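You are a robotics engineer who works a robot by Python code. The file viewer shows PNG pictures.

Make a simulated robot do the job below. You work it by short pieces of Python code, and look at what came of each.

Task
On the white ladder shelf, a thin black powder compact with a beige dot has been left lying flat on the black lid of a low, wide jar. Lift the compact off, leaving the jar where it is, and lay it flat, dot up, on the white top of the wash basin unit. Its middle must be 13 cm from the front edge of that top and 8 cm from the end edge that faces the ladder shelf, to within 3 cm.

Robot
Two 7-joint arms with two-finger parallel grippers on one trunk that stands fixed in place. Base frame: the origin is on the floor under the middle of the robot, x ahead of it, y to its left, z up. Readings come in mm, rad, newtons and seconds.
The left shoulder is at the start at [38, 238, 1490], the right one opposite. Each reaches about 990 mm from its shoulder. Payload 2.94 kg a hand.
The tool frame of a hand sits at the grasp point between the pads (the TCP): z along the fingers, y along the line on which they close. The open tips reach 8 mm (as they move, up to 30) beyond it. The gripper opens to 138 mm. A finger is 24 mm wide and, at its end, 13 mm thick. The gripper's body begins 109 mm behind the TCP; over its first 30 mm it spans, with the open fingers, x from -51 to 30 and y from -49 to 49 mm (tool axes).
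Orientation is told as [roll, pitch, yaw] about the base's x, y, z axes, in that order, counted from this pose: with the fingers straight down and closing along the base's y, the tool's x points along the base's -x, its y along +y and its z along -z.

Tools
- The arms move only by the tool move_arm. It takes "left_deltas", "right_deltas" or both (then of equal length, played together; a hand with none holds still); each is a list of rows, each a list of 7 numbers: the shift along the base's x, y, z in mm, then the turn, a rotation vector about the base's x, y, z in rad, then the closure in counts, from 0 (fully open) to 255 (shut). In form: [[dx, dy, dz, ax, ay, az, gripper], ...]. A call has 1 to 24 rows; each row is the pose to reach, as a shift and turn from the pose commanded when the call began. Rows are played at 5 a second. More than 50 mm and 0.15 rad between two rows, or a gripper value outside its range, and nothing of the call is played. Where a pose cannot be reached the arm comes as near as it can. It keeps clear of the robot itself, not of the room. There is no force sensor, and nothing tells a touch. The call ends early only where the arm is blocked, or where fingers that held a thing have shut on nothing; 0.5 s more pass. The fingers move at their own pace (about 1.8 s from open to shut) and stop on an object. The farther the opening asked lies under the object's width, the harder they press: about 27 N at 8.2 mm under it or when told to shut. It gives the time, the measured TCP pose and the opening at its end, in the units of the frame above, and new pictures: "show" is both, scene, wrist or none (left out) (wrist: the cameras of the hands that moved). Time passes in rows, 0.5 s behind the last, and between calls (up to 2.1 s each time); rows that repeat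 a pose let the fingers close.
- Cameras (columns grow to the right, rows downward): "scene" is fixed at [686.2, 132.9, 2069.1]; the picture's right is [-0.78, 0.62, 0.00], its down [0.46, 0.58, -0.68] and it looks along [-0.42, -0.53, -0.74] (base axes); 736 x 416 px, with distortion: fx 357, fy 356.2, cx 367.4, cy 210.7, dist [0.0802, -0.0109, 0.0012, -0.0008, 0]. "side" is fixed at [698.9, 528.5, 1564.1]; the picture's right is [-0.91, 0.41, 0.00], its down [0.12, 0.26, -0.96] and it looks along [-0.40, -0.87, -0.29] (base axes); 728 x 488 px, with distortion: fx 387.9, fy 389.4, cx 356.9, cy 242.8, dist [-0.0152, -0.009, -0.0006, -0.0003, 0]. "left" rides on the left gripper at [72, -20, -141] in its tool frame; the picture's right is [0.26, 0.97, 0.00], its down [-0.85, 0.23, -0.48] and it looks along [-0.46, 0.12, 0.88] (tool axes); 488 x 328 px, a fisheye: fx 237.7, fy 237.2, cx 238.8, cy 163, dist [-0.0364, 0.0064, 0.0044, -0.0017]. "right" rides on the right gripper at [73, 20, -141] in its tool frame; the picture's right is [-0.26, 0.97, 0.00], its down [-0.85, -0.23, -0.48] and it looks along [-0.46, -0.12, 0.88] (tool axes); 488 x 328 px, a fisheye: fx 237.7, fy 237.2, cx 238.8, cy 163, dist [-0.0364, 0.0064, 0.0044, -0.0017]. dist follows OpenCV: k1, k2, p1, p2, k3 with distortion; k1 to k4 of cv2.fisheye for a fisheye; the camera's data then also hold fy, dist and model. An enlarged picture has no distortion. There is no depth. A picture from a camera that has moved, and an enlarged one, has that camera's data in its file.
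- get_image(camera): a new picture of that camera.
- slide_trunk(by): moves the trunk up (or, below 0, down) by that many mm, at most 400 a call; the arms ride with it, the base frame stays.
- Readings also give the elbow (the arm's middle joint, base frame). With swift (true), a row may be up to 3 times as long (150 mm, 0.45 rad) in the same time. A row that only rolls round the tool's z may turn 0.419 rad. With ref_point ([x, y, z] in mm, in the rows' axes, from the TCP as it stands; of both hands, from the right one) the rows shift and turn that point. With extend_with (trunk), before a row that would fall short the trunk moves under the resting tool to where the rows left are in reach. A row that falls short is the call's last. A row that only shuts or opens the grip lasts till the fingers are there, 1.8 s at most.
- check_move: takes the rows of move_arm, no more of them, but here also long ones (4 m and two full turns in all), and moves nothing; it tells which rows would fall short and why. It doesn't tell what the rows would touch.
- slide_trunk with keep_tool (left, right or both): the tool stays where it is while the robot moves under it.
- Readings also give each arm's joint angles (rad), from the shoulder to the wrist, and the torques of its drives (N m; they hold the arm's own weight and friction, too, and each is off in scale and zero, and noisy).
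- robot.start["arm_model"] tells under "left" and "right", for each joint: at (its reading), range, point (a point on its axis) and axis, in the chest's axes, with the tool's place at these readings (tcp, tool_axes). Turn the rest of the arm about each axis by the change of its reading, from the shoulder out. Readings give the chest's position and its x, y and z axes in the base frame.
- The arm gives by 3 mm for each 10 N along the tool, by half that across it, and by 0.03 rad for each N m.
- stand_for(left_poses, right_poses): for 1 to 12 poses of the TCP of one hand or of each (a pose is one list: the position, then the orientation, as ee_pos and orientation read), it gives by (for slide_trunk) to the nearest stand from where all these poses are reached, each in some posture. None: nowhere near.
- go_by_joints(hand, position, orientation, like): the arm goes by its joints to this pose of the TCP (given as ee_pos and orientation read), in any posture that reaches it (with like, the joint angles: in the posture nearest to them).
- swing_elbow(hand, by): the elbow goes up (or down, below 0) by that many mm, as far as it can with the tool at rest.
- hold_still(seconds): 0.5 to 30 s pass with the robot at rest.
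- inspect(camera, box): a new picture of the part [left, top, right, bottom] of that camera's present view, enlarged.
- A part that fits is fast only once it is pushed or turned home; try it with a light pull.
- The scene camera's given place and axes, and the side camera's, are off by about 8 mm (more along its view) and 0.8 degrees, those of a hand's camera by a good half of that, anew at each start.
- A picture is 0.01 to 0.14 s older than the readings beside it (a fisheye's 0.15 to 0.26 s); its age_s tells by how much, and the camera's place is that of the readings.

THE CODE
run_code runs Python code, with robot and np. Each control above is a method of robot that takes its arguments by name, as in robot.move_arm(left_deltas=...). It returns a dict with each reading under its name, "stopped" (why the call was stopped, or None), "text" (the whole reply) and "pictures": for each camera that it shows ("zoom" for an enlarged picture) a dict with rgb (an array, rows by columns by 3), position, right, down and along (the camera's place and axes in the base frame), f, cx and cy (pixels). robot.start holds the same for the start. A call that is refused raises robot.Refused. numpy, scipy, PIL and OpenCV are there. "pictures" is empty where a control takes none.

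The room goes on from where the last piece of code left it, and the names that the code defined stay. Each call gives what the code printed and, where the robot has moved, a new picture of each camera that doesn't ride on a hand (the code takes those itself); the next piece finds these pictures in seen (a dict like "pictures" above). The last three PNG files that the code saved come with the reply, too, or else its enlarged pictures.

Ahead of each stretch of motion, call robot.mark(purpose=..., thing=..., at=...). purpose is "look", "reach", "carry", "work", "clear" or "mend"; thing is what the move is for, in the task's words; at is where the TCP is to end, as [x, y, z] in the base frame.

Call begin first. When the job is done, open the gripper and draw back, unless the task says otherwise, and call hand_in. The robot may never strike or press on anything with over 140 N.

Request:
begin()

```text
The code runs in /workdir/runs/start0.
clock: 0.0
left_ee_pos: [431.9, -40.4, 1631.5]
left_orientation: [-0.003, 0.0, 0.002]
left_grip_width: 138.0
left_joint angles: [2.265, 0.66, -1.136, 1.433, 2.306, -1.922, 1.489]
left_joint torques: [15.48, 8.67, 9.62, -8.19, -1.11, -0.25, 0.09]
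left_elbow: [307.1, 265.8, 1753.7]
right_ee_pos: [131.9, -554.9, 1689.1]
right_orientation: [-0.003, 0.001, -0.001]
right_grip_width: 138.0
right_joint angles: [2.621, 0.469, 1.176, 1.651, 0.412, 1.829, 1.091]
right_joint torques: [8.24, -6.19, -4.74, -8.12, 1.1, -0.07, -0.03]
right_elbow: [203.3, -231.9, 1829.0]
trunk travel left (down, up): [-627.0, 107.0]
chest position: [8.9, 0.9, 1457.8]
chest axes: [[1.0, 0.0, -0.0082], [0.0, 1.0, -0.0005], [0.0082, 0.0005, 1.0]]
at 0 s; pictures: scene, side
```

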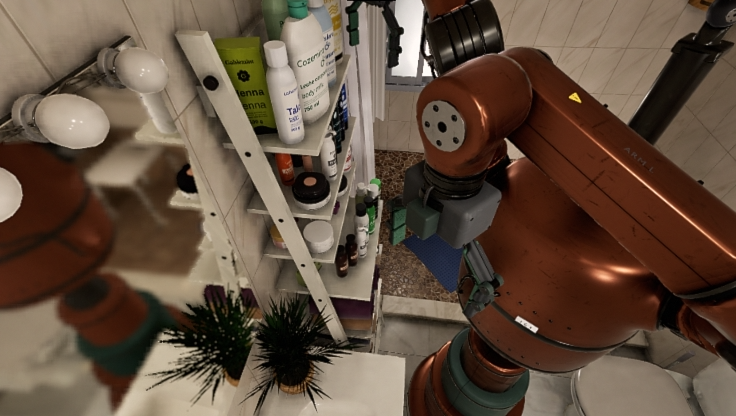

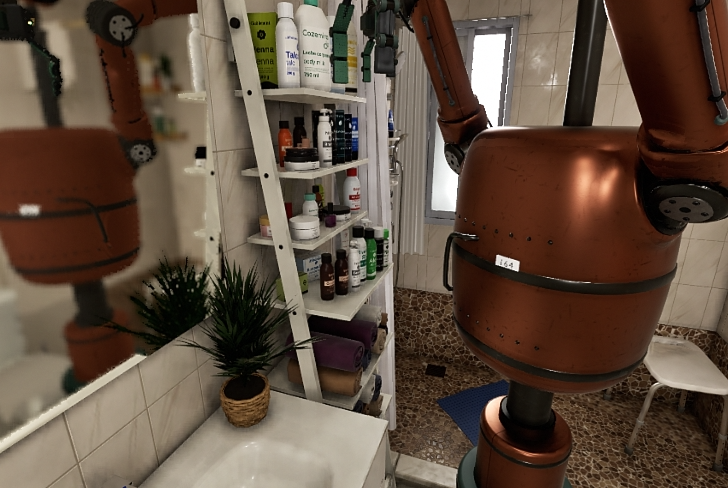

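```python
print(robot.start.keys())
for k,v in robot.start.items():
    if k not in('pictures',): print(k, v)
for c,p in robot.start['pictures'].items():
    print(c,{k:v for k,v in p.items() if k!='rgb'})
z1=robot.inspect(camera='scene',box=[270,150,360,230])
z2=robot.inspect(camera='side',box=[260,120,350,190])
print(z1['text']);print(z2['text'])
```

```text
dict_keys(['stopped', 'text', 'clock', 'left_ee_pos', 'left_orientation', 'left_grip_width', 'left_joint angles', 'left_joint torques', 'left_elbow', 'right_ee_pos', 'right_orientation', 'right_grip_width', 'right_joint angles', 'right_joint torques', 'right_elbow', 'trunk travel left (down, up)', 'chest position', 'chest axes', 'pictures', 'arm_model'])
stopped None
text clock: 0.0
left_ee_pos: [431.9, -40.4, 1631.5]
left_orientation: [-0.003, 0.0, 0.002]
left_grip_width: 138.0
left_joint angles: [2.265, 0.66, -1.136, 1.433, 2.306, -1.922, 1.489]
left_joint torques: [15.48, 8.67, 9.62, -8.19, -1.11, -0.25, 0.09]
left_elbow: [307.1, 265.8, 1753.7]
right_ee_pos: [131.9, -554.9, 1689.1]
right_orientation: [-0.003, 0.001, -0.001]
right_grip_width: 138.0
right_joint angles: [2.621, 0.469, 1.176, 1.651, 0.412, 1.829, 1.091]
right_joint torques: [8.24, -6.19, -4.74, -8.12, 1.1, -0.07, -0.03]
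right_elbow: [203.3, -231.9, 1829.0]
trunk travel left (down, up): [-627.0, 107.0]
chest position: [8.9, 0.9, 1457.8]
chest axes: [[1.0, 0.0, -0.0082], [0.0, 1.0, -0.0005], [0.0082, 0.0005, 1.0]]
clock 0.0
left_ee_pos [431.9, -40.4, 1631.5]
left_orientation [-0.003, 0.0, 0.002]
left_grip_width 138.0
left_joint angles [2.265, 0.66, -1.136, 1.433, 2.306, -1.922, 1.489]
left_joint torques [15.48, 8.67, 9.62, -8.19, -1.11, -0.25, 0.09]
left_elbow [307.1, 265.8, 1753.7]
right_ee_pos [131.9, -554.9, 1689.1]
right_orientation [-0.003, 0.001, -0.001]
right_grip_width 138.0
right_joint angles [2.621, 0.469, 1.176, 1.651, 0.412, 1.829, 1.091]
right_joint torques [8.24, -6.19, -4.74, -8.12, 1.1, -0.07, -0.03]
right_elbow [203.3, -231.9, 1829.0]
trunk travel left (down, up) [-627.0, 107.0]
chest position [8.9, 0.9, 1457.8]
chest axes [[1.0, 0.0, -0.0082], [0.0, 1.0, -0.0005], [0.0082, 0.0005, 1.0]]
arm_model {'left': {'at': [2.26579, 0.65991, -1.13621, 1.43222, 2.30541, -1.92126, 1.48877], 'range': [[-1.15192, 2.96706], [-0.40143, 2.56563], [-2.56563, 2.56563], [0.03491, 2.51327], [-2.86234, 2.86234], [-2.00713, 2.00713], [-3.00197, 3.00197]], 'point': [[11.8, 174.3, -0.6], [28.4, 237.6, 33.7], [108.7, 255.5, 110.2], [295.2, 266.5, 296.7], [325.9, 172.2, 355.0], [408.4, -42.3, 436.9], [409.2, -42.3, 381.9]], 'axis': [[0.0017, -0.9552, -0.296], [-0.6445, -0.2273, 0.73], [-0.715, -0.1591, -0.6808], [0.6987, -0.1983, -0.6874], [-0.0734, 0.9359, -0.3446], [-0.9964, -0.0831, -0.0136], [-0.0137, 0.0002, 0.9999]], 'slides': [False, False, False, False, False, False, False], 'tcp': [411.9, -42.3, 179.9], 'tool_axes': [[-0.9999, -0.0012, -0.0137], [-0.0012, 1.0, -0.0003], [0.0137, -0.0002, -0.9999]]}, 'right': {'at': [2.62079, 0.46967, 1.17635, 1.65056, 0.41137, 1.82858, 1.08996], 'range': [[-1.15192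, 2.96706], [-0.40143, 2.56563], [-2.56563, 2.56563], [0.03491, 2.51327], [-2.86234, 2.86234], [-2.00713, 2.00713], [-3.00197, 3.00197]], 'point': [[11.8, -175.6, -0.8], [22.4, -237.5, 38.2], [77.0, -227.3, 135.9], [191.1, -230.5, 373.9], [155.7, -324.6, 429.7], [107.9, -556.4, 489.1], [108.7, -556.4, 434.1]], 'axis': [[-0.0017, -0.9555, 0.2951], [0.8701, -0.1468, -0.4706], [0.4856, 0.0909, 0.8695], [0.7706, -0.5141, -0.3766], [-0.4501, -0.8574, 0.2495], [0.8867, -0.4622, 0.0116], [0.0128, -0.0004, -0.9999]], 'slides': [False, False, False, False, False, False, False], 'tcp': [111.2, -556.5, 232.1], 'tool_axes': [[-0.9999, -0.0003, -0.0128], [-0.0003, 1.0, -0.0004], [0.0128, -0.0004, -0.9999]]}}
scene {'position': array([ 686.2,  132.9, 2069.1]), 'right': array([-0.7843,  0.6204,  0.    ]), 'down': array([ 0.4567,  0.5773, -0.6768]), 'along': array([-0.4199, -0.5308, -0.7361]), 'f': 357.0, 'cx': 367.4, 'cy': 210.7, 'fy': 356.2, 'dist': array([ 0.0802, -0.0109,  0.0012, -0.0008,  0.    ]), 'model': 'radial', 'age_s': 0.02}
right {'position': array([  61.2, -534.3, 1830.3]), 'right': array([ 0.2618,  0.9652, -0.0021]), 'down': array([ 0.8497, -0.2294,  0.4747]), 'along': array([ 0.4576, -0.1261, -0.8801]), 'f': 237.7, 'cx': 238.8, 'cy': 163.0, 'fy': 237.2, 'dist': array([-0.0364,  0.0064,  0.0044, -0.0017]), 'model': 'fisheye', 'age_s': 0.198}
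left {'position': array([ 360.2,  -59.9, 1772.9]), 'right': array([-2.630e-01,  9.648e-01, -6.000e-04]), 'down': array([0.849 , 0.2317, 0.475 ]), 'along': array([ 0.4584,  0.1244, -0.88  ]), 'f': 237.7, 'cx': 238.8, 'cy': 163.0, 'fy': 237.2, 'dist': array([-0.0364,  0.0064,  0.0044, -0.0017]), 'model': 'fisheye', 'age_s': 0.217}
side {'position': array([ 698.9,  528.5, 1564.1]), 'right': array([-0.9103,  0.414 ,  0.    ]), 'down': array([ 0.1198,  0.2635, -0.9572]), 'along': array([-0.3962, -0.8713, -0.2895]), 'f': 387.9, 'cx': 356.9, 'cy': 242.8, 'fy': 389.4, 'dist': array([-0.0152, -0.009 , -0.0006, -0.0003,  0.    ]), 'model': 'radial', 'age_s': 0.027}
5.20 times; it has an f, cx and cy of its own
6.94 times; it has an f, cx and cy of its own
at 0 s; pictures: 002_zoom.png, 003_zoom.png
```

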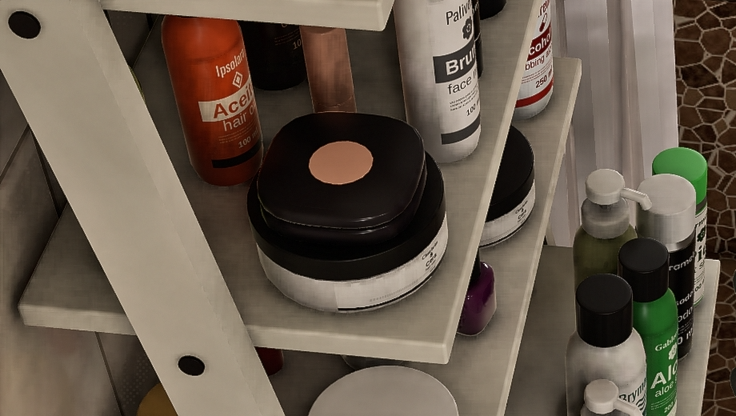

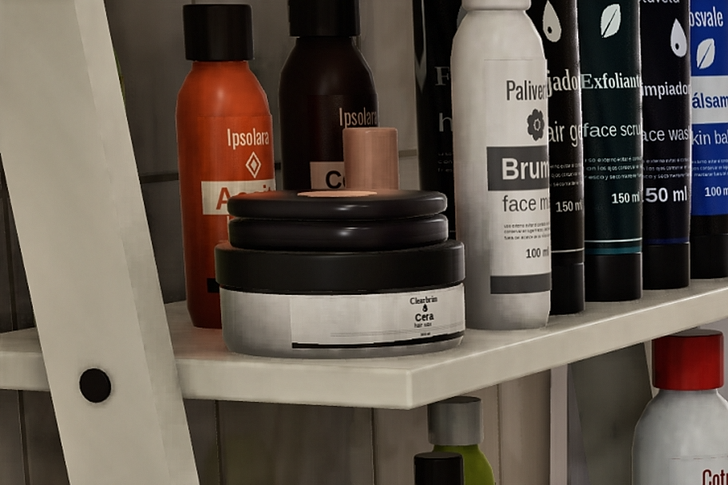

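```python
import cv2
from PIL import Image
def save(p,name,s=1):
    im=Image.fromarray(p['rgb'] if isinstance(p,dict) else p)
    if s!=1: im=im.resize((int(im.width*s),int(im.height*s)),Image.LANCZOS)
    im.save(name)
def ray(p,uv):
    uv=np.array(uv,float).reshape(1,1,2)
    K=np.array([[p['f'],0,p['cx']],[0,p.get('fy',p['f']),p['cy']],[0,0,1]])
    d=p.get('dist',None)
    if d is None: n=np.array([(uv[0,0,0]-K[0,2])/K[0,0],(uv[0,0,1]-K[1,2])/K[1,1]])
    elif p['model']=='fisheye': n=cv2.fisheye.undistortPoints(uv,K,np.array(d,float)).ravel()
    else: n=cv2.undistortPoints(uv,K,np.array(d,float)).ravel()
    r=n[0]*np.array(p['right'])+n[1]*np.array(p['down'])+np.array(p['along'])
    return np.array(p['position'],float),r/np.linalg.norm(r)
def proj(p,X):
    X=np.array(X,float).reshape(-1,3)-np.array(p['position'])
    C=np.stack([X@np.array(p['right']),X@np.array(p['down']),X@np.array(p['along'])],1)
    K=np.array([[p['f'],0,p['cx']],[0,p.get('fy',p['f']),p['cy']],[0,0,1]])
    d=p.get('dist',None)
    if d is None: return cv2.projectPoints(C,np.zeros(3),np.zeros(3),K,None)[0].reshape(-1,2)
    if p['model']=='fisheye': return cv2.fisheye.projectPoints(C.reshape(-1,1,3),np.zeros(3),np.zeros(3),K,np.array(d,float))[0].reshape(-1,2)
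    return cv2.projectPoints(C,np.zeros(3),np.zeros(3),K,np.array(d,float))[0].reshape(-1,2)
def tri(*obs):
    A=np.zeros((3,3));b=np.zeros(3);R=[]
    for p,uv in obs:
        o,r=ray(p,uv);M=np.eye(3)-np.outer(r,r);A+=M;b+=M@o;R.append((o,M))
    X=np.linalg.solve(A,b)
    return X.round(1),[round(float(np.linalg.norm(M@(X-o))),1) for o,M in R]
def onz(p,uv,z):
    o,r=ray(p,uv);return (o+r*(z-o[2])/r[2]).round(1)
S=robot.start['pictures']
Z1=z1['pictures']['zoom'];Z2=z2['pictures']['zoom']
print({k:v for k,v in Z1.items() if k!='rgb'})
print('dot',tri((Z1,(341,162)),(Z2,(337,193))))
print('shelf corner',tri((Z1,(448,347)),(Z2,(411,371))))
save(S['left'],'l.png',2);save(S['right'],'r.png',2);save(S['side'],'s.png',2)
```

```text
{'position': array([ 686.2,  132.9, 2069.1]), 'right': array([-0.7843,  0.6204,  0.    ]), 'down': array([ 0.4567,  0.5773, -0.6768]), 'along': array([-0.4199, -0.5308, -0.7361]), 'f': 1855.4, 'cx': 638.5, 'cy': 315.3, 'age_s': 0.02}
dot (array([ 415.7, -423.4, 1511.1]), [1.7, 1.7])
shelf corner (array([ 415.8, -346.2, 1456.6]), [1.2, 1.2])
at 0 s; pictures: l.png, r.png, s.png
```

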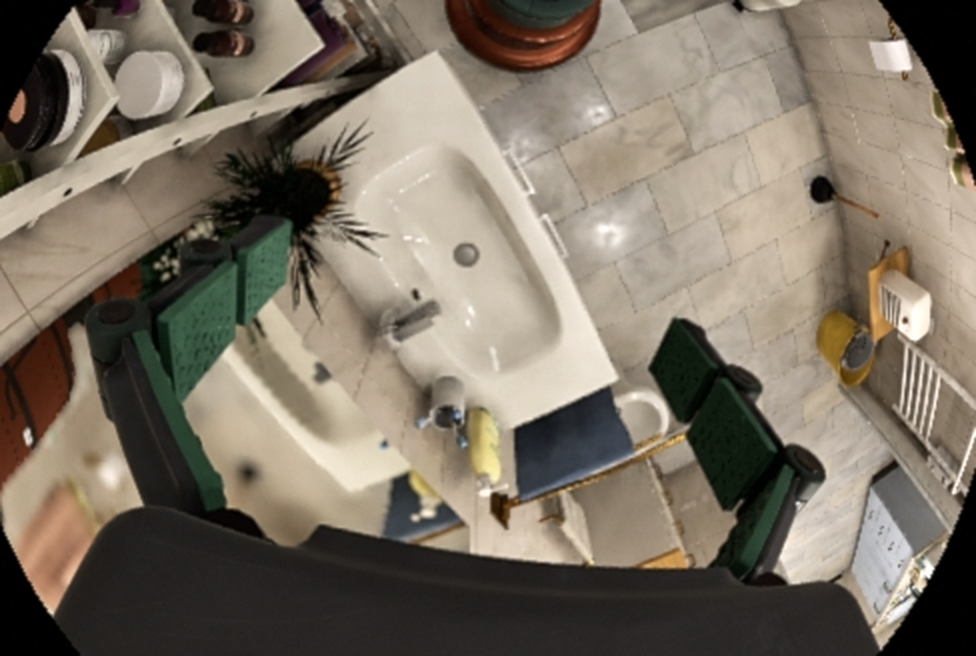

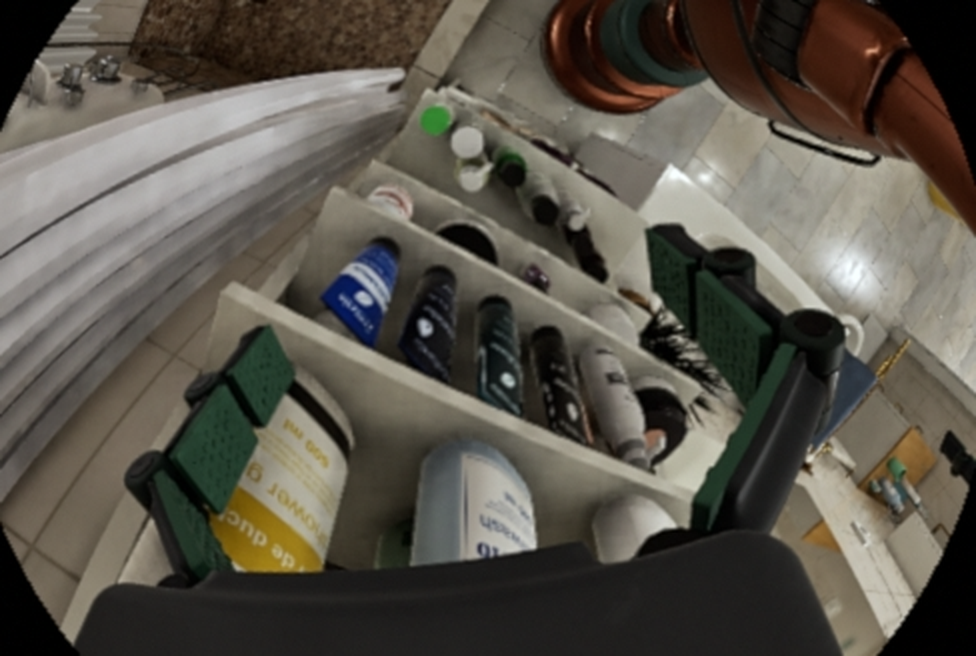

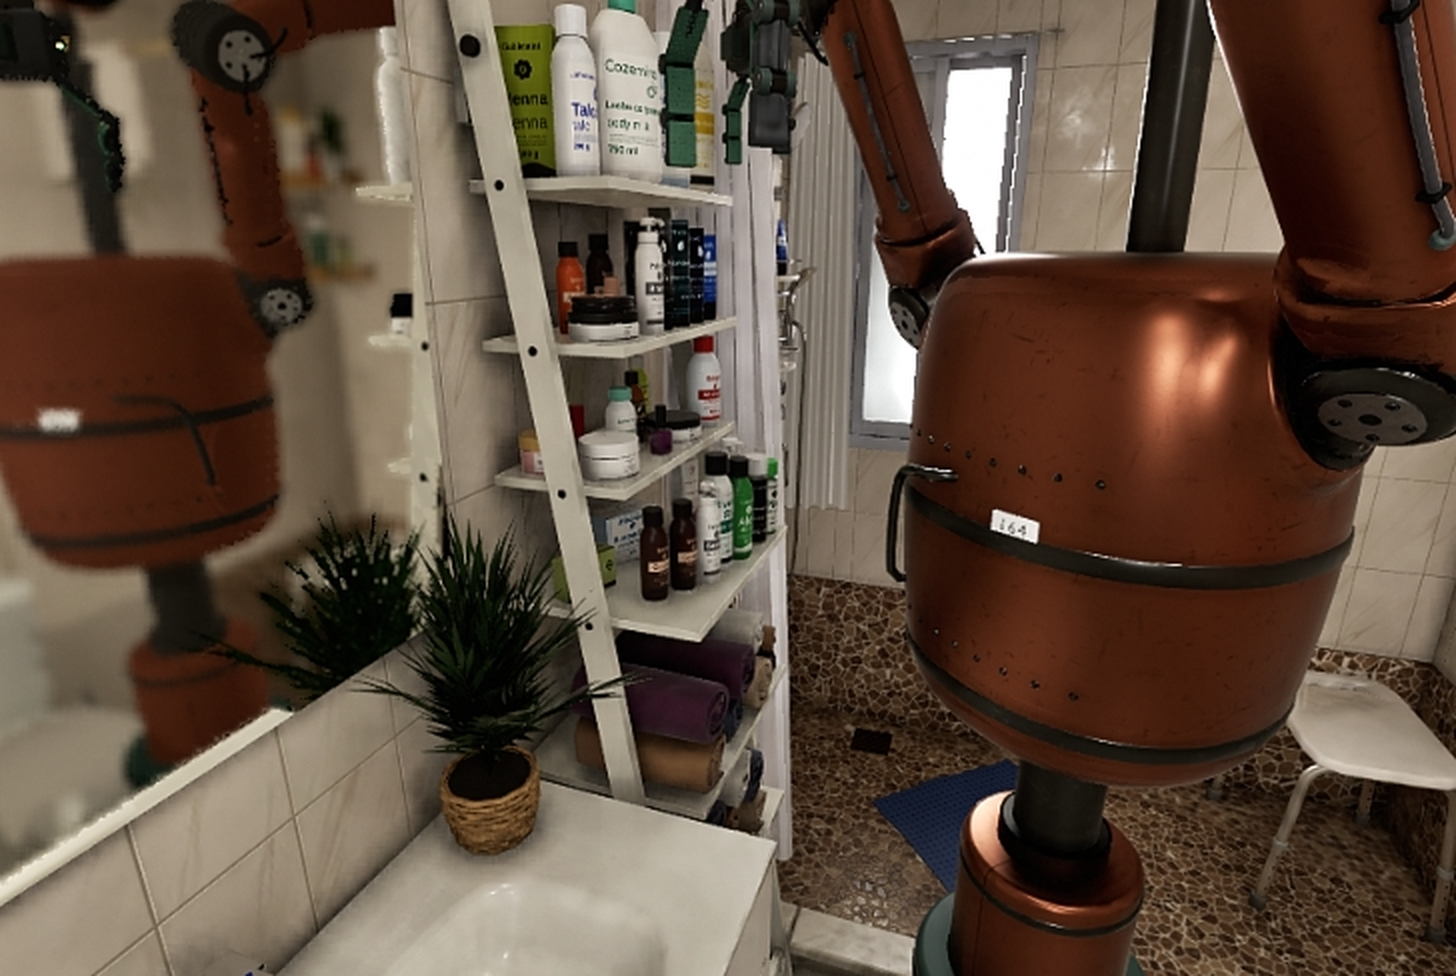

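```python
def zoom(c,b):
    return robot.inspect(camera=c,box=b)['pictures']['zoom']
B1=zoom('scene',[230,300,430,416])
B2=zoom('side',[200,355,400,488])
B3=zoom('left',[125,10,275,110])
```

```text
at 0 s; pictures: 004_zoom.png, 005_zoom.png, 006_zoom.png
```

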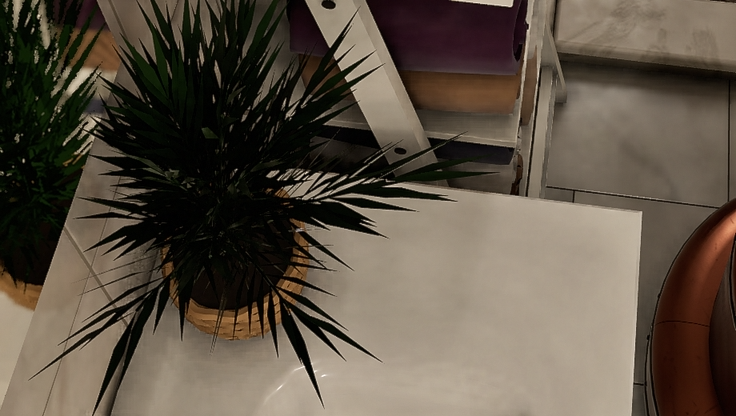

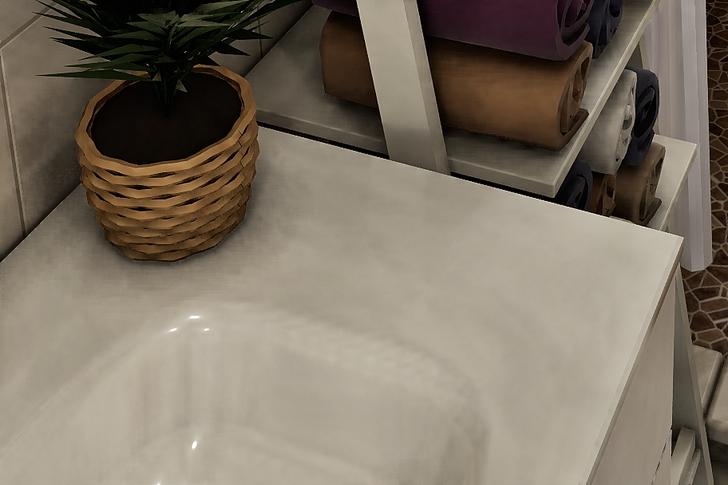

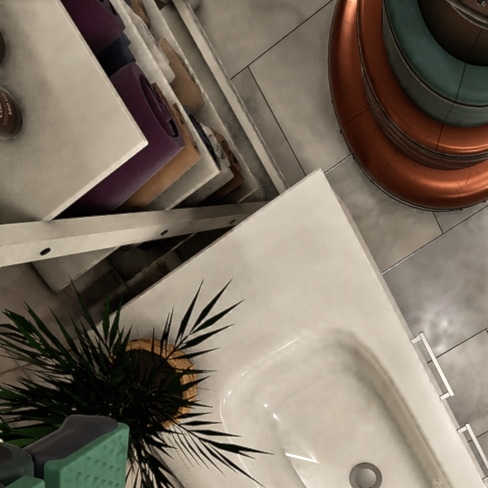

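```python
C1=zoom('scene',[170,80,430,240])
C2=zoom('side',[210,70,400,200])
C3=zoom('left',[0,0,135,110])
```

```text
at 0 s; pictures: 007_zoom.png, 008_zoom.png, 009_zoom.png
```

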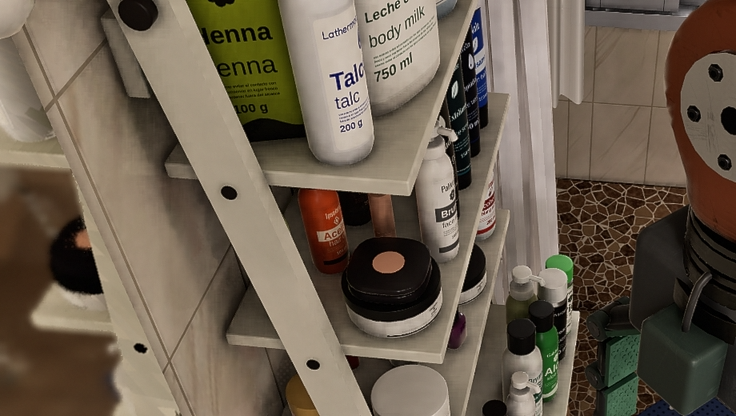

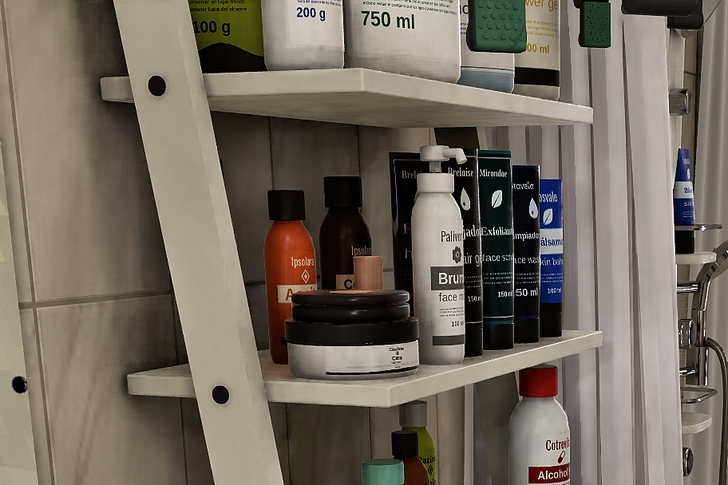

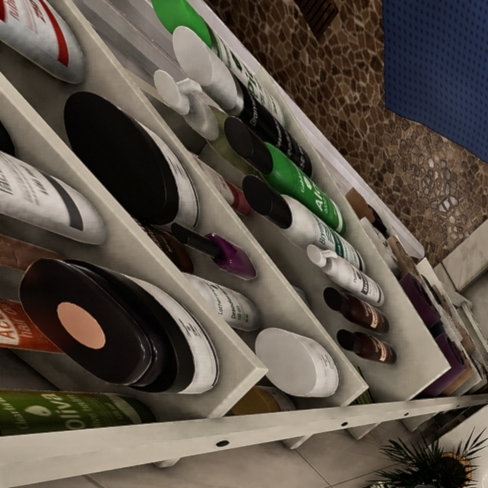

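```python
print({k:v for k,v in C3.items() if k!='rgb'})
print('dot',tri((Z1,(341,162)),(Z2,(337,193)),(C3,(81,325))))
print('shelf corner',tri((Z1,(448,347)),(Z2,(411,371)),(C3,(256,367))))
print('shelf far front corner',tri((C1,(509,94)),(C2,(601,332)),(S['right'],(333/2,187/2))))
print('shelf back corner',tri((C1,(227,334)),(C2,(128,375))))
print('upper corner top',tri((C1,(409,181)),(C2,(363,69))))
print('upper corner bot',tri((C1,(409,195)),(C2,(363,91))))
print('upper back corner top',tri((C1,(165,163)),(C2,(101,78))))
print('upper far',tri((S['right'],(225/2,290/2)),(C2,(592,107))))
print('screw',tri((C1,(313,364)),(C2,(220,394)),(C3,(223,443))))
print('screw up',tri((C1,(229,192)),(C2,(157,85))))
print('basin corner',tri((B1,(642,211)),(B2,(683,237)),(B3,(321,169))))
print('basin corner',tri((B1,(642,211)),(B2,(683,237))))
D1=zoom('right',[285,150,375,250])
D2=zoom('left',[0,10,70,90])
D3=zoom('left',[160,50,330,230])
```

```text
{'position': array([ 360.2,  -59.9, 1772.9]), 'right': array([-2.630e-01,  9.648e-01, -6.000e-04]), 'down': array([0.849 , 0.2317, 0.475 ]), 'along': array([ 0.4584,  0.1244, -0.88  ]), 'f': 257.0, 'cx': 550.9, 'cy': 550.9, 'age_s': 0.217}
dot (array([ 407.5, -435.6, 1506.6]), [6.0, 6.9, 8.0])
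shelf corner (array([ 407.6, -358.4, 1451.5]), [7.1, 6.1, 8.0])
shelf far front corner (array([ 105.5, -666.9, 1447.8]), [12.0, 10.6, 6.7])
shelf back corner (array([ 553.4, -487.2, 1456.2]), [2.1, 2.1])
upper corner top (array([ 421.9, -356.7, 1643.3]), [1.8, 1.8])
upper corner bot (array([ 422.8, -356.8, 1630.9]), [1.4, 1.4])
upper back corner top (array([ 553.9, -488.1, 1643.3]), [2.5, 2.5])
upper far (array([ 113. , -676.1, 1645. ]), [6.0, 6.0])
screw (array([ 501.4, -426.6, 1443. ]), [5.7, 7.0, 7.5])
screw up (array([ 528.7, -435.8, 1636.3]), [2.1, 2.1])
basin corner (array([ 302.6, -150.4,  867.4]), [10.2, 4.5, 8.3])
basin corner (array([ 314.6, -137. ,  887.1]), [0.8, 0.8])
at 0 s; pictures: 010_zoom.png, 011_zoom.png, 012_zoom.png
```

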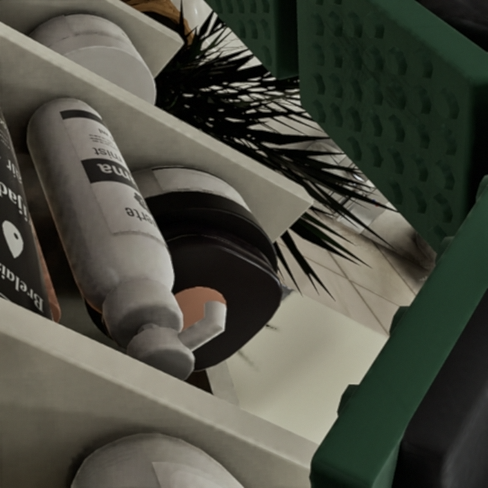

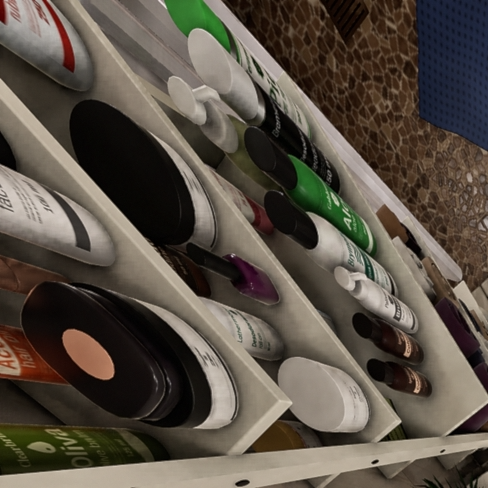

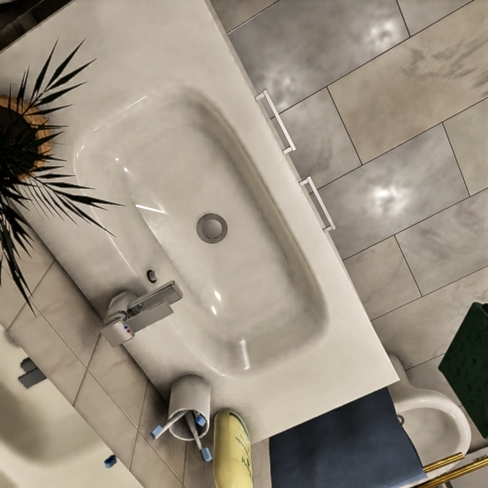

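```python
from scipy.spatial.transform import Rotation as Rot
R0=np.diag([-1.,1,-1])
def toolR(o): return Rot.from_euler('xyz',o).as_matrix()@R0
def tool2base(pos,o,P): return np.array(pos)+np.array(P,float)@toolR(o).T
tips=[[sx*12,sy*69,8] for sy in(1,-1) for sx in(1,-1)]
for h in('left','right'):
    T=tool2base(robot.start[h+'_ee_pos'],robot.start[h+'_orientation'],tips)
    print(h,T.round(1))
    for c in('scene','side',h): print(c,proj(S[c],T).round(1).tolist())
E1=zoom('side',[320,30,410,95])
E2=zoom('scene',[375,195,520,330])
E3=zoom('scene',[335,0,425,80])
def mark(p,X,name,s=2,col=(255,0,0)):
    im=cv2.resize(np.ascontiguousarray(p['rgb']),None,fx=s,fy=s,interpolation=cv2.INTER_CUBIC)
    im=(255*(im/255.)**0.6).astype(np.uint8)
    for i,q in enumerate(proj(p,X)):
        if abs(q).max()<5000:
            c=tuple(int(round((a+.5)*s-.5)) for a in q);cv2.circle(im,c,3,col,-1);cv2.putText(im,str(i),(c[0]+4,c[1]-4),0,0.5,(255,255,0),1)
    Image.fromarray(im).save(name)
TT=np.vstack([tool2base(robot.start[h+'_ee_pos'],robot.start[h+'_orientation'],tips) for h in('left','right')])
mark(E1,TT,'e1.png');mark(E2,TT,'e2.png');mark(E3,TT,'e3.png')
```

```text
left [[ 419.8   28.6 1623.3]
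 [ 443.8   28.6 1623.3]
 [ 420.  -109.4 1623.7]
 [ 444.  -109.4 1623.7]]
scene [[472.5, 297.9], [460.7, 307.8], [404.1, 235.8], [392.8, 243.3]]
side [[391.3, 79.9], [375.7, 79.1], [350.8, 88.0], [337.5, 87.4]]
left [[330.9, 163.0], [318.4, 188.5], [146.9, 117.4], [143.7, 147.8]]
right [[ 120.  -485.9 1680.9]
 [ 144.  -485.9 1680.9]
 [ 119.8 -623.9 1681.3]
 [ 143.8 -623.9 1681.3]]
scene [[392.9, 61.3], [385.1, 64.3], [357.4, 41.3], [349.8, 43.9]]
side [[395.2, 81.4], [387.7, 81.0], [373.0, 85.6], [366.0, 85.3]]
right [[329.5, 116.5], [332.7, 147.0], [145.1, 162.5], [157.7, 188.1]]
at 0 s; pictures: e1.png, e2.png, e3.png
```

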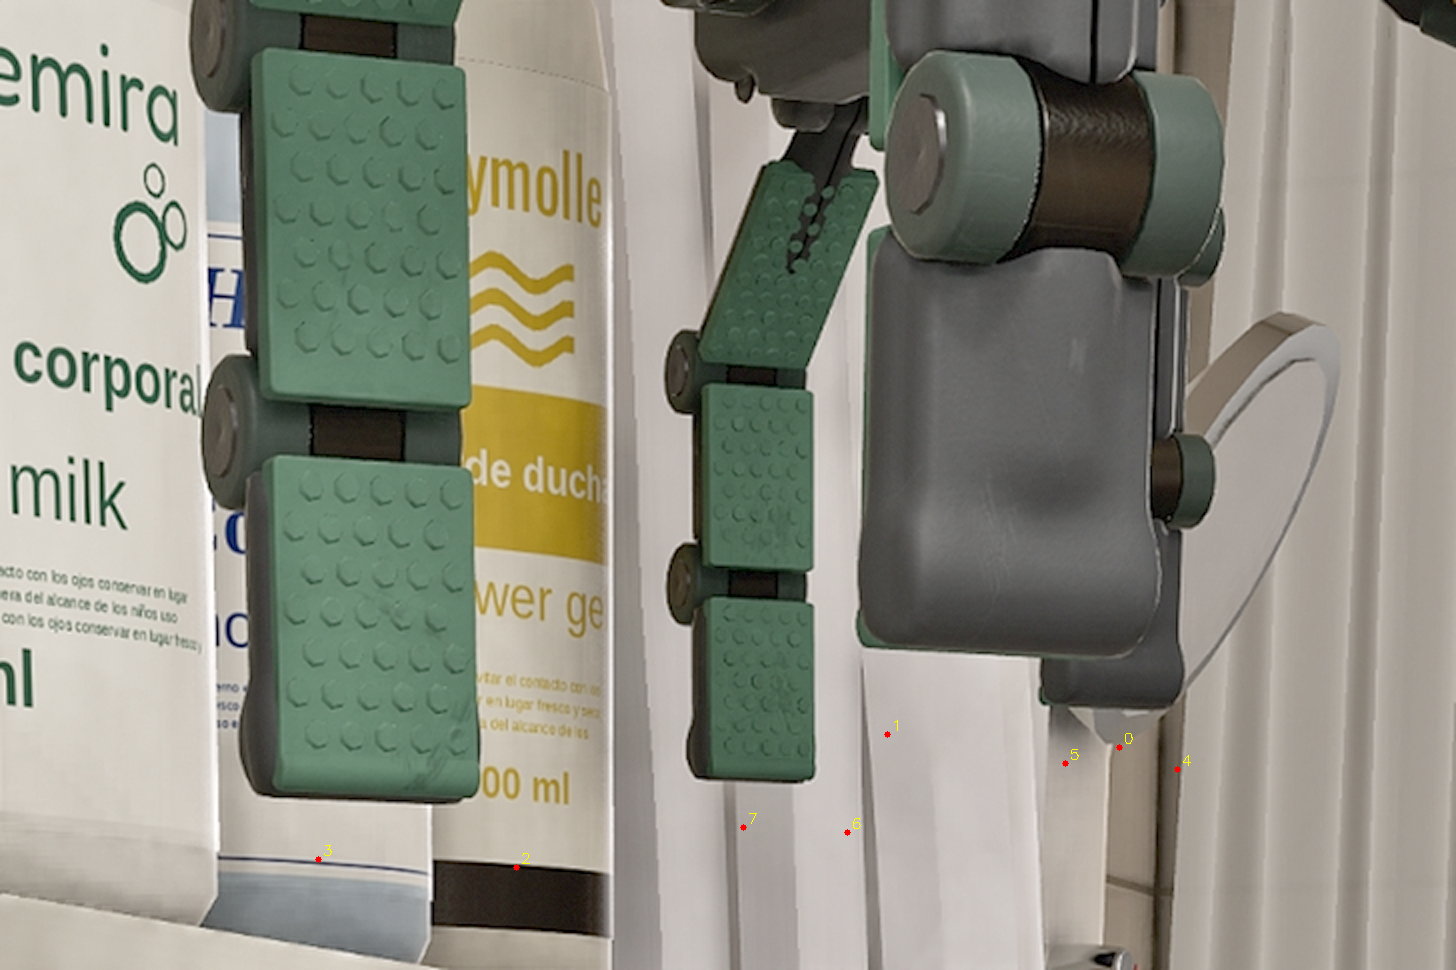

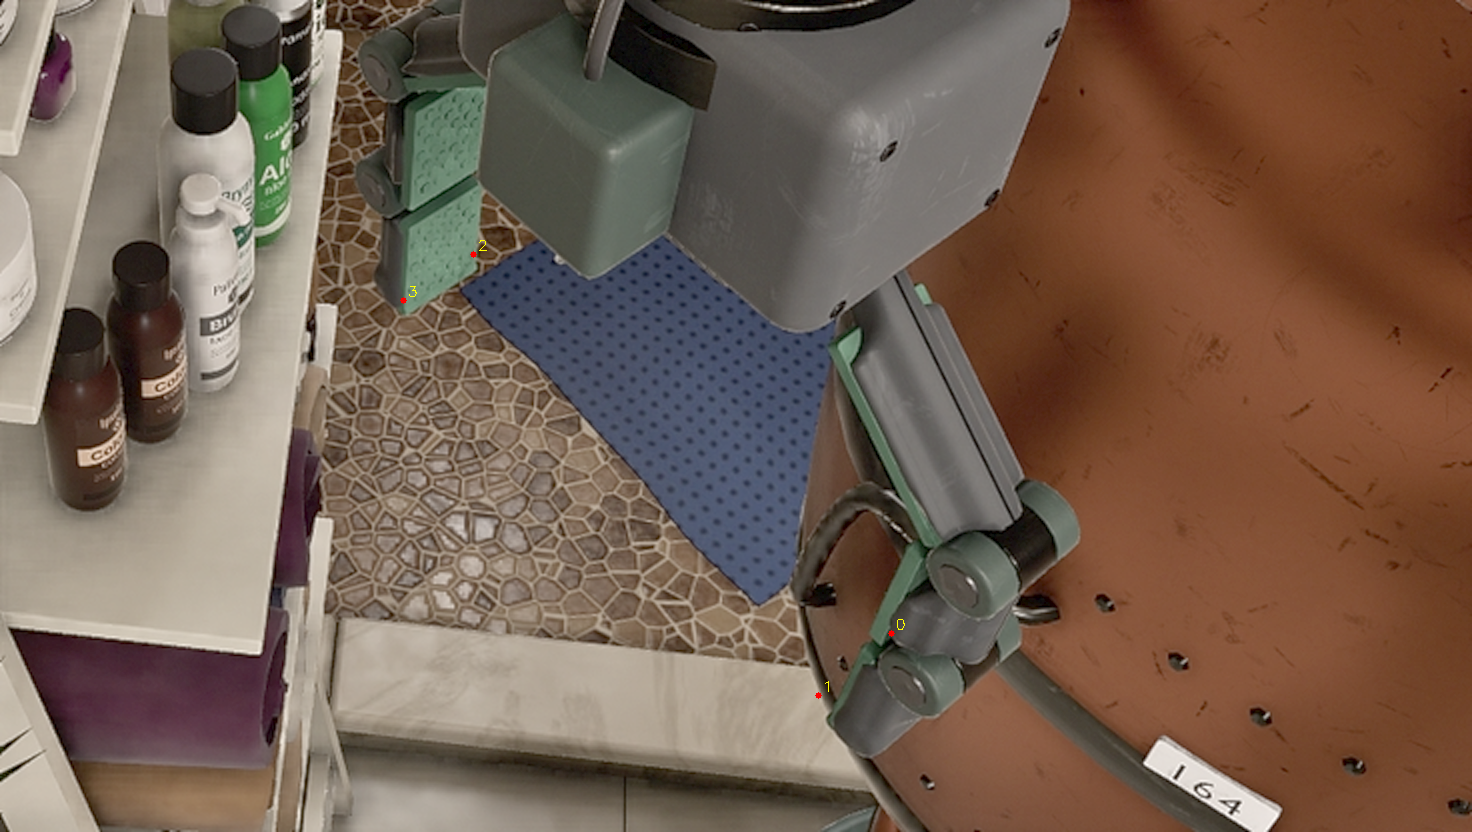

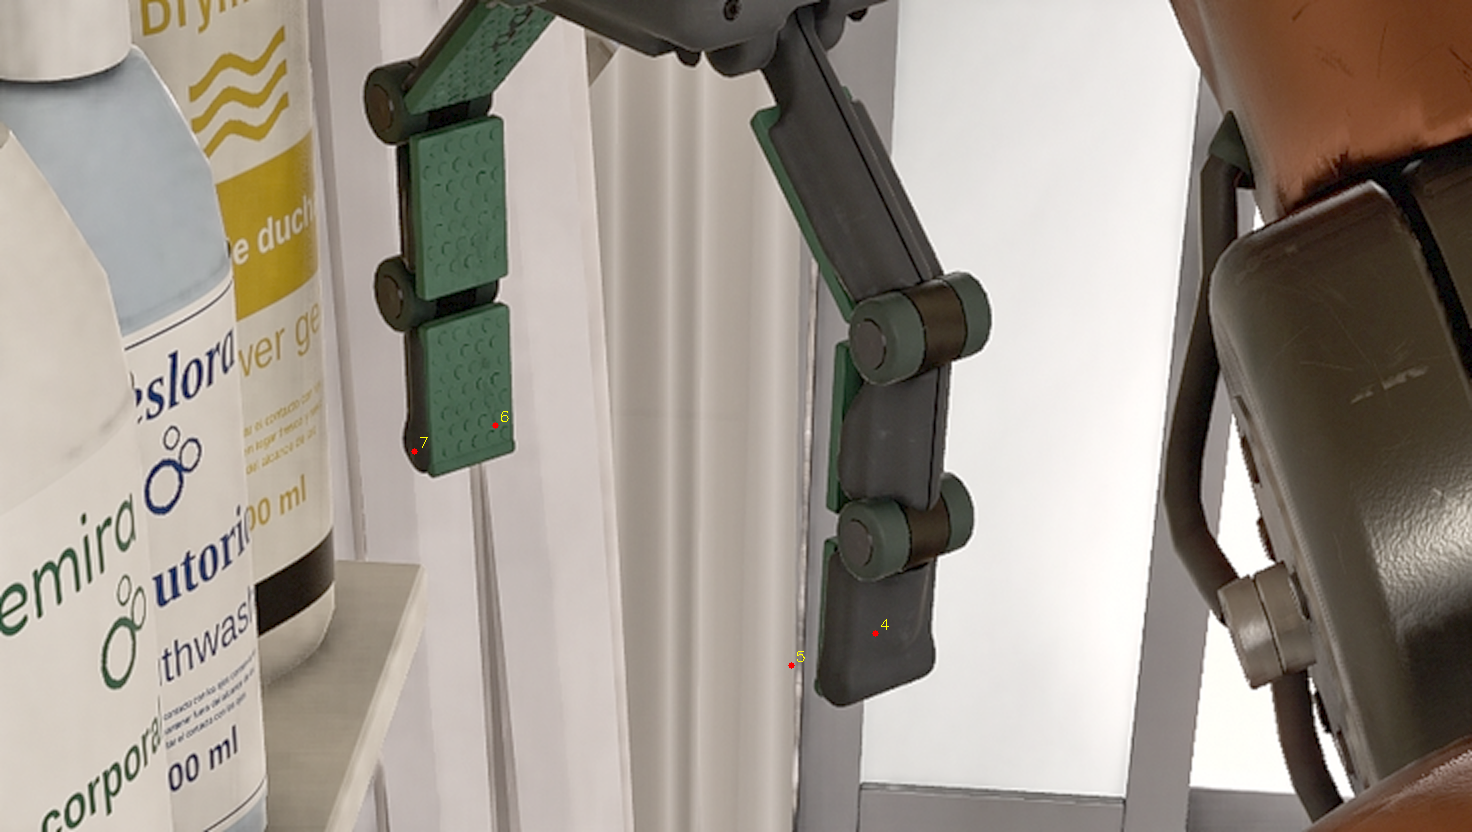

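```python
F1=zoom('left',[100,95,180,175]);F2=zoom('left',[305,145,385,225])
F3=zoom('right',[90,145,170,225]);F4=zoom('right',[300,95,380,175])
mark(F1,TT,'f1.png');mark(F2,TT,'f2.png');mark(F3,TT,'f3.png');mark(F4,TT,'f4.png')
Image.fromarray(np.hstack([np.array(Image.open(f'f{i}.png')) for i in(1,2)])).save('fl.png')
Image.fromarray(np.hstack([np.array(Image.open(f'f{i}.png')) for i in(3,4)])).save('fr.png')
import os
for i in range(1,5): os.remove(f'f{i}.png')
```

```text
at 0 s; pictures: fl.png, fr.png
```

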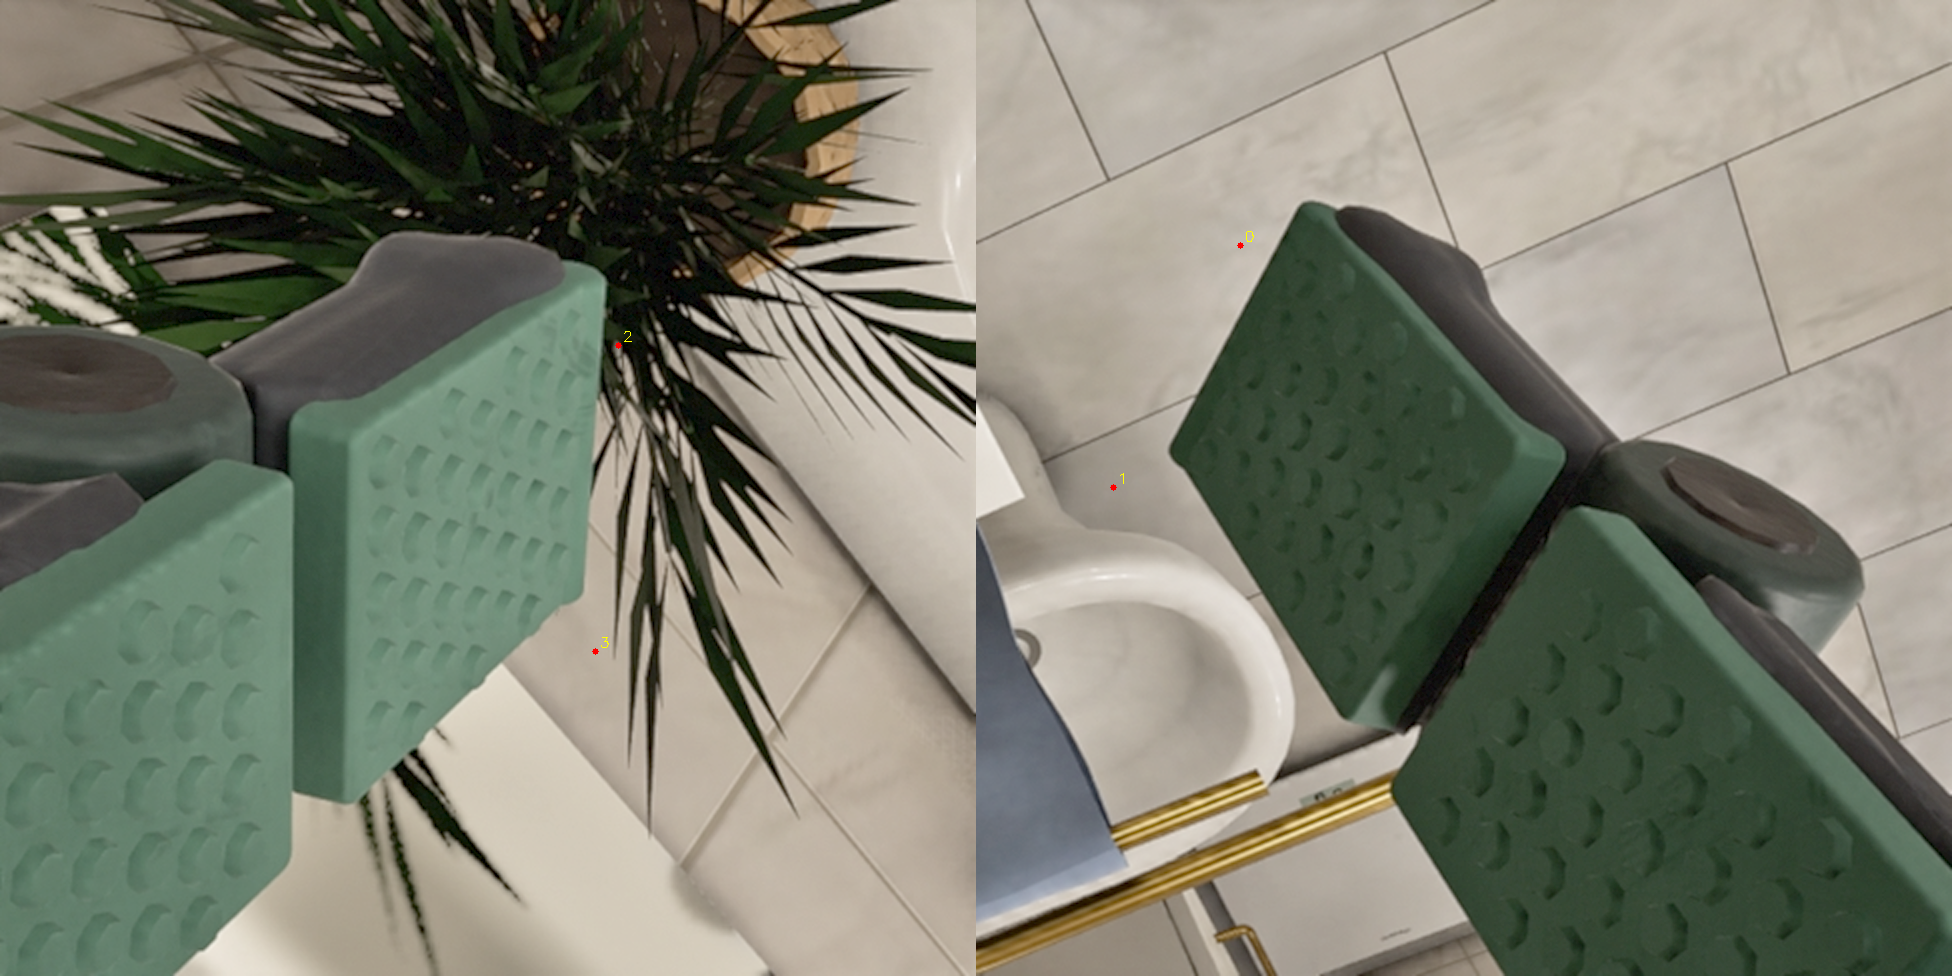

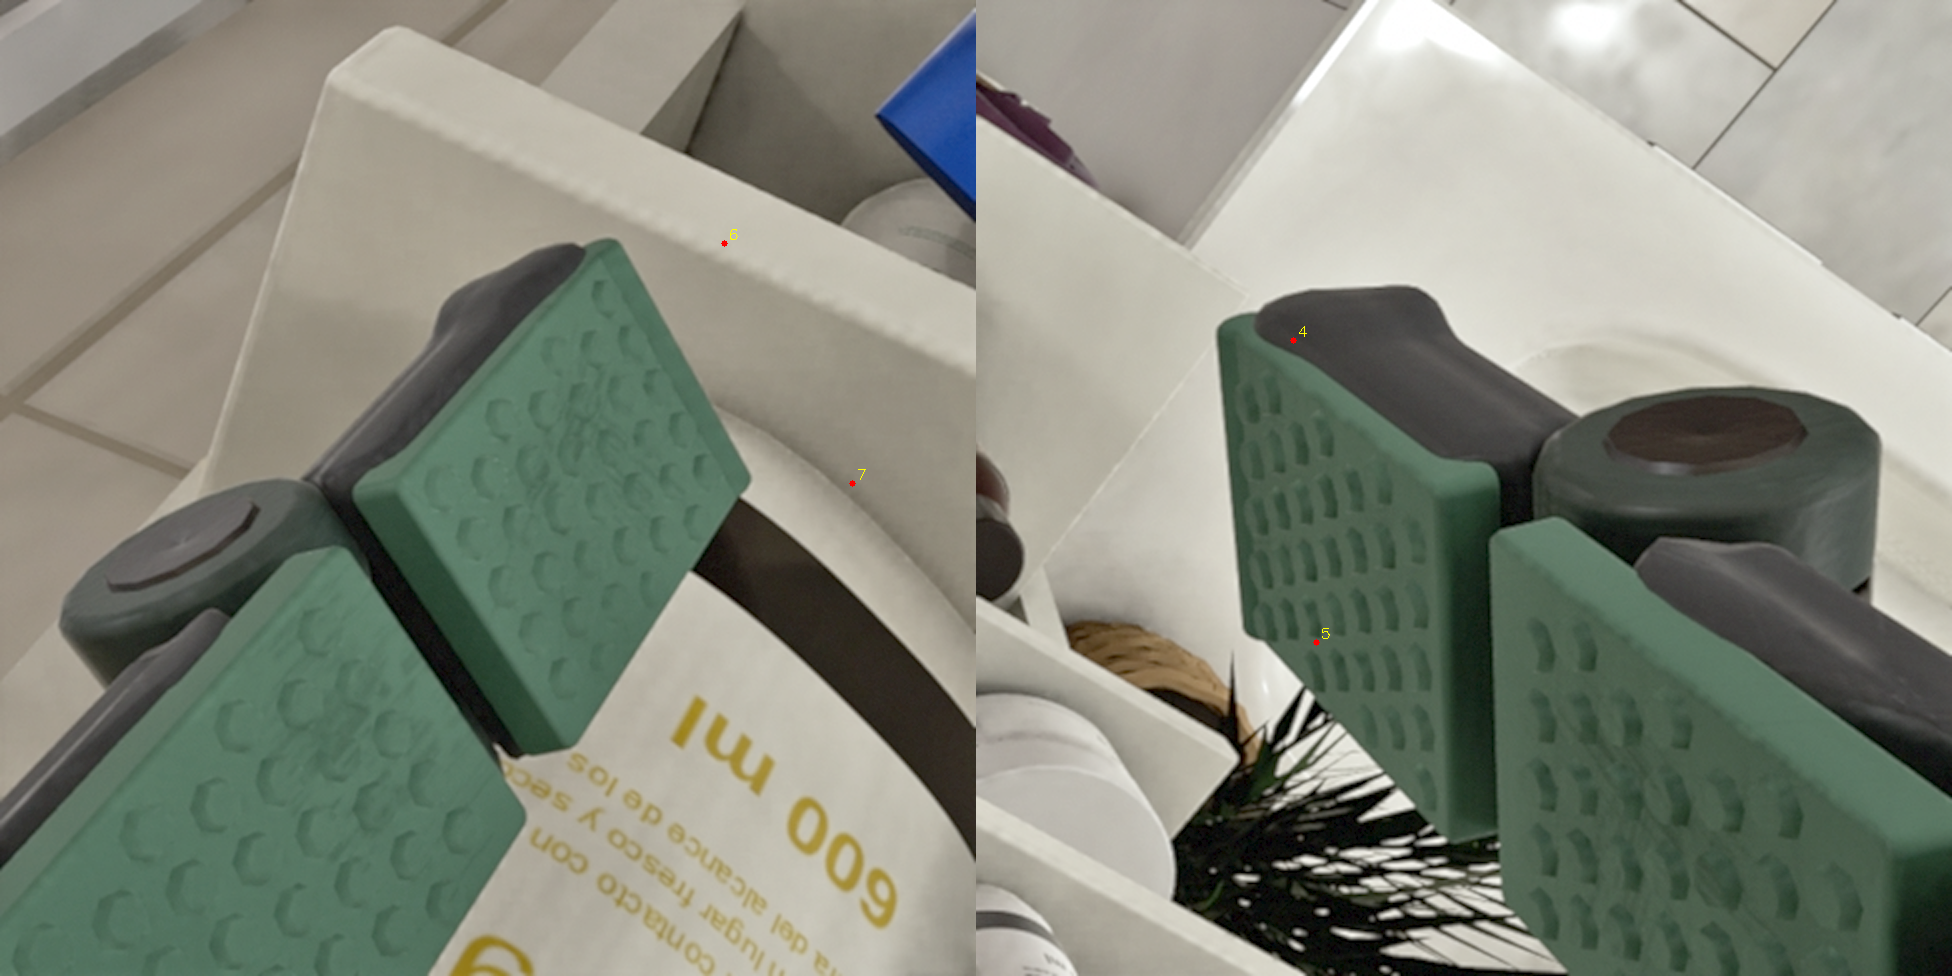

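```python
G1=zoom('scene',[250,170,410,320]);G2=zoom('side',[240,190,410,335]);G3=zoom('left',[30,0,180,110]);G4=zoom('right',[200,40,360,210])
mark(G1,[[0,0,0]],'g1.png');mark(G2,[[0,0,0]],'g2.png')
mark(G3,[[0,0,0]],'f1.png');mark(G4,[[0,0,0]],'f2.png')
Image.fromarray(np.hstack([np.array(Image.open(f'f{i}.png')) for i in(1,2)])).save('g3.png')
for i in range(1,3): os.remove(f'f{i}.png')
```

```text
at 0 s; pictures: g1.png, g2.png, g3.png
```

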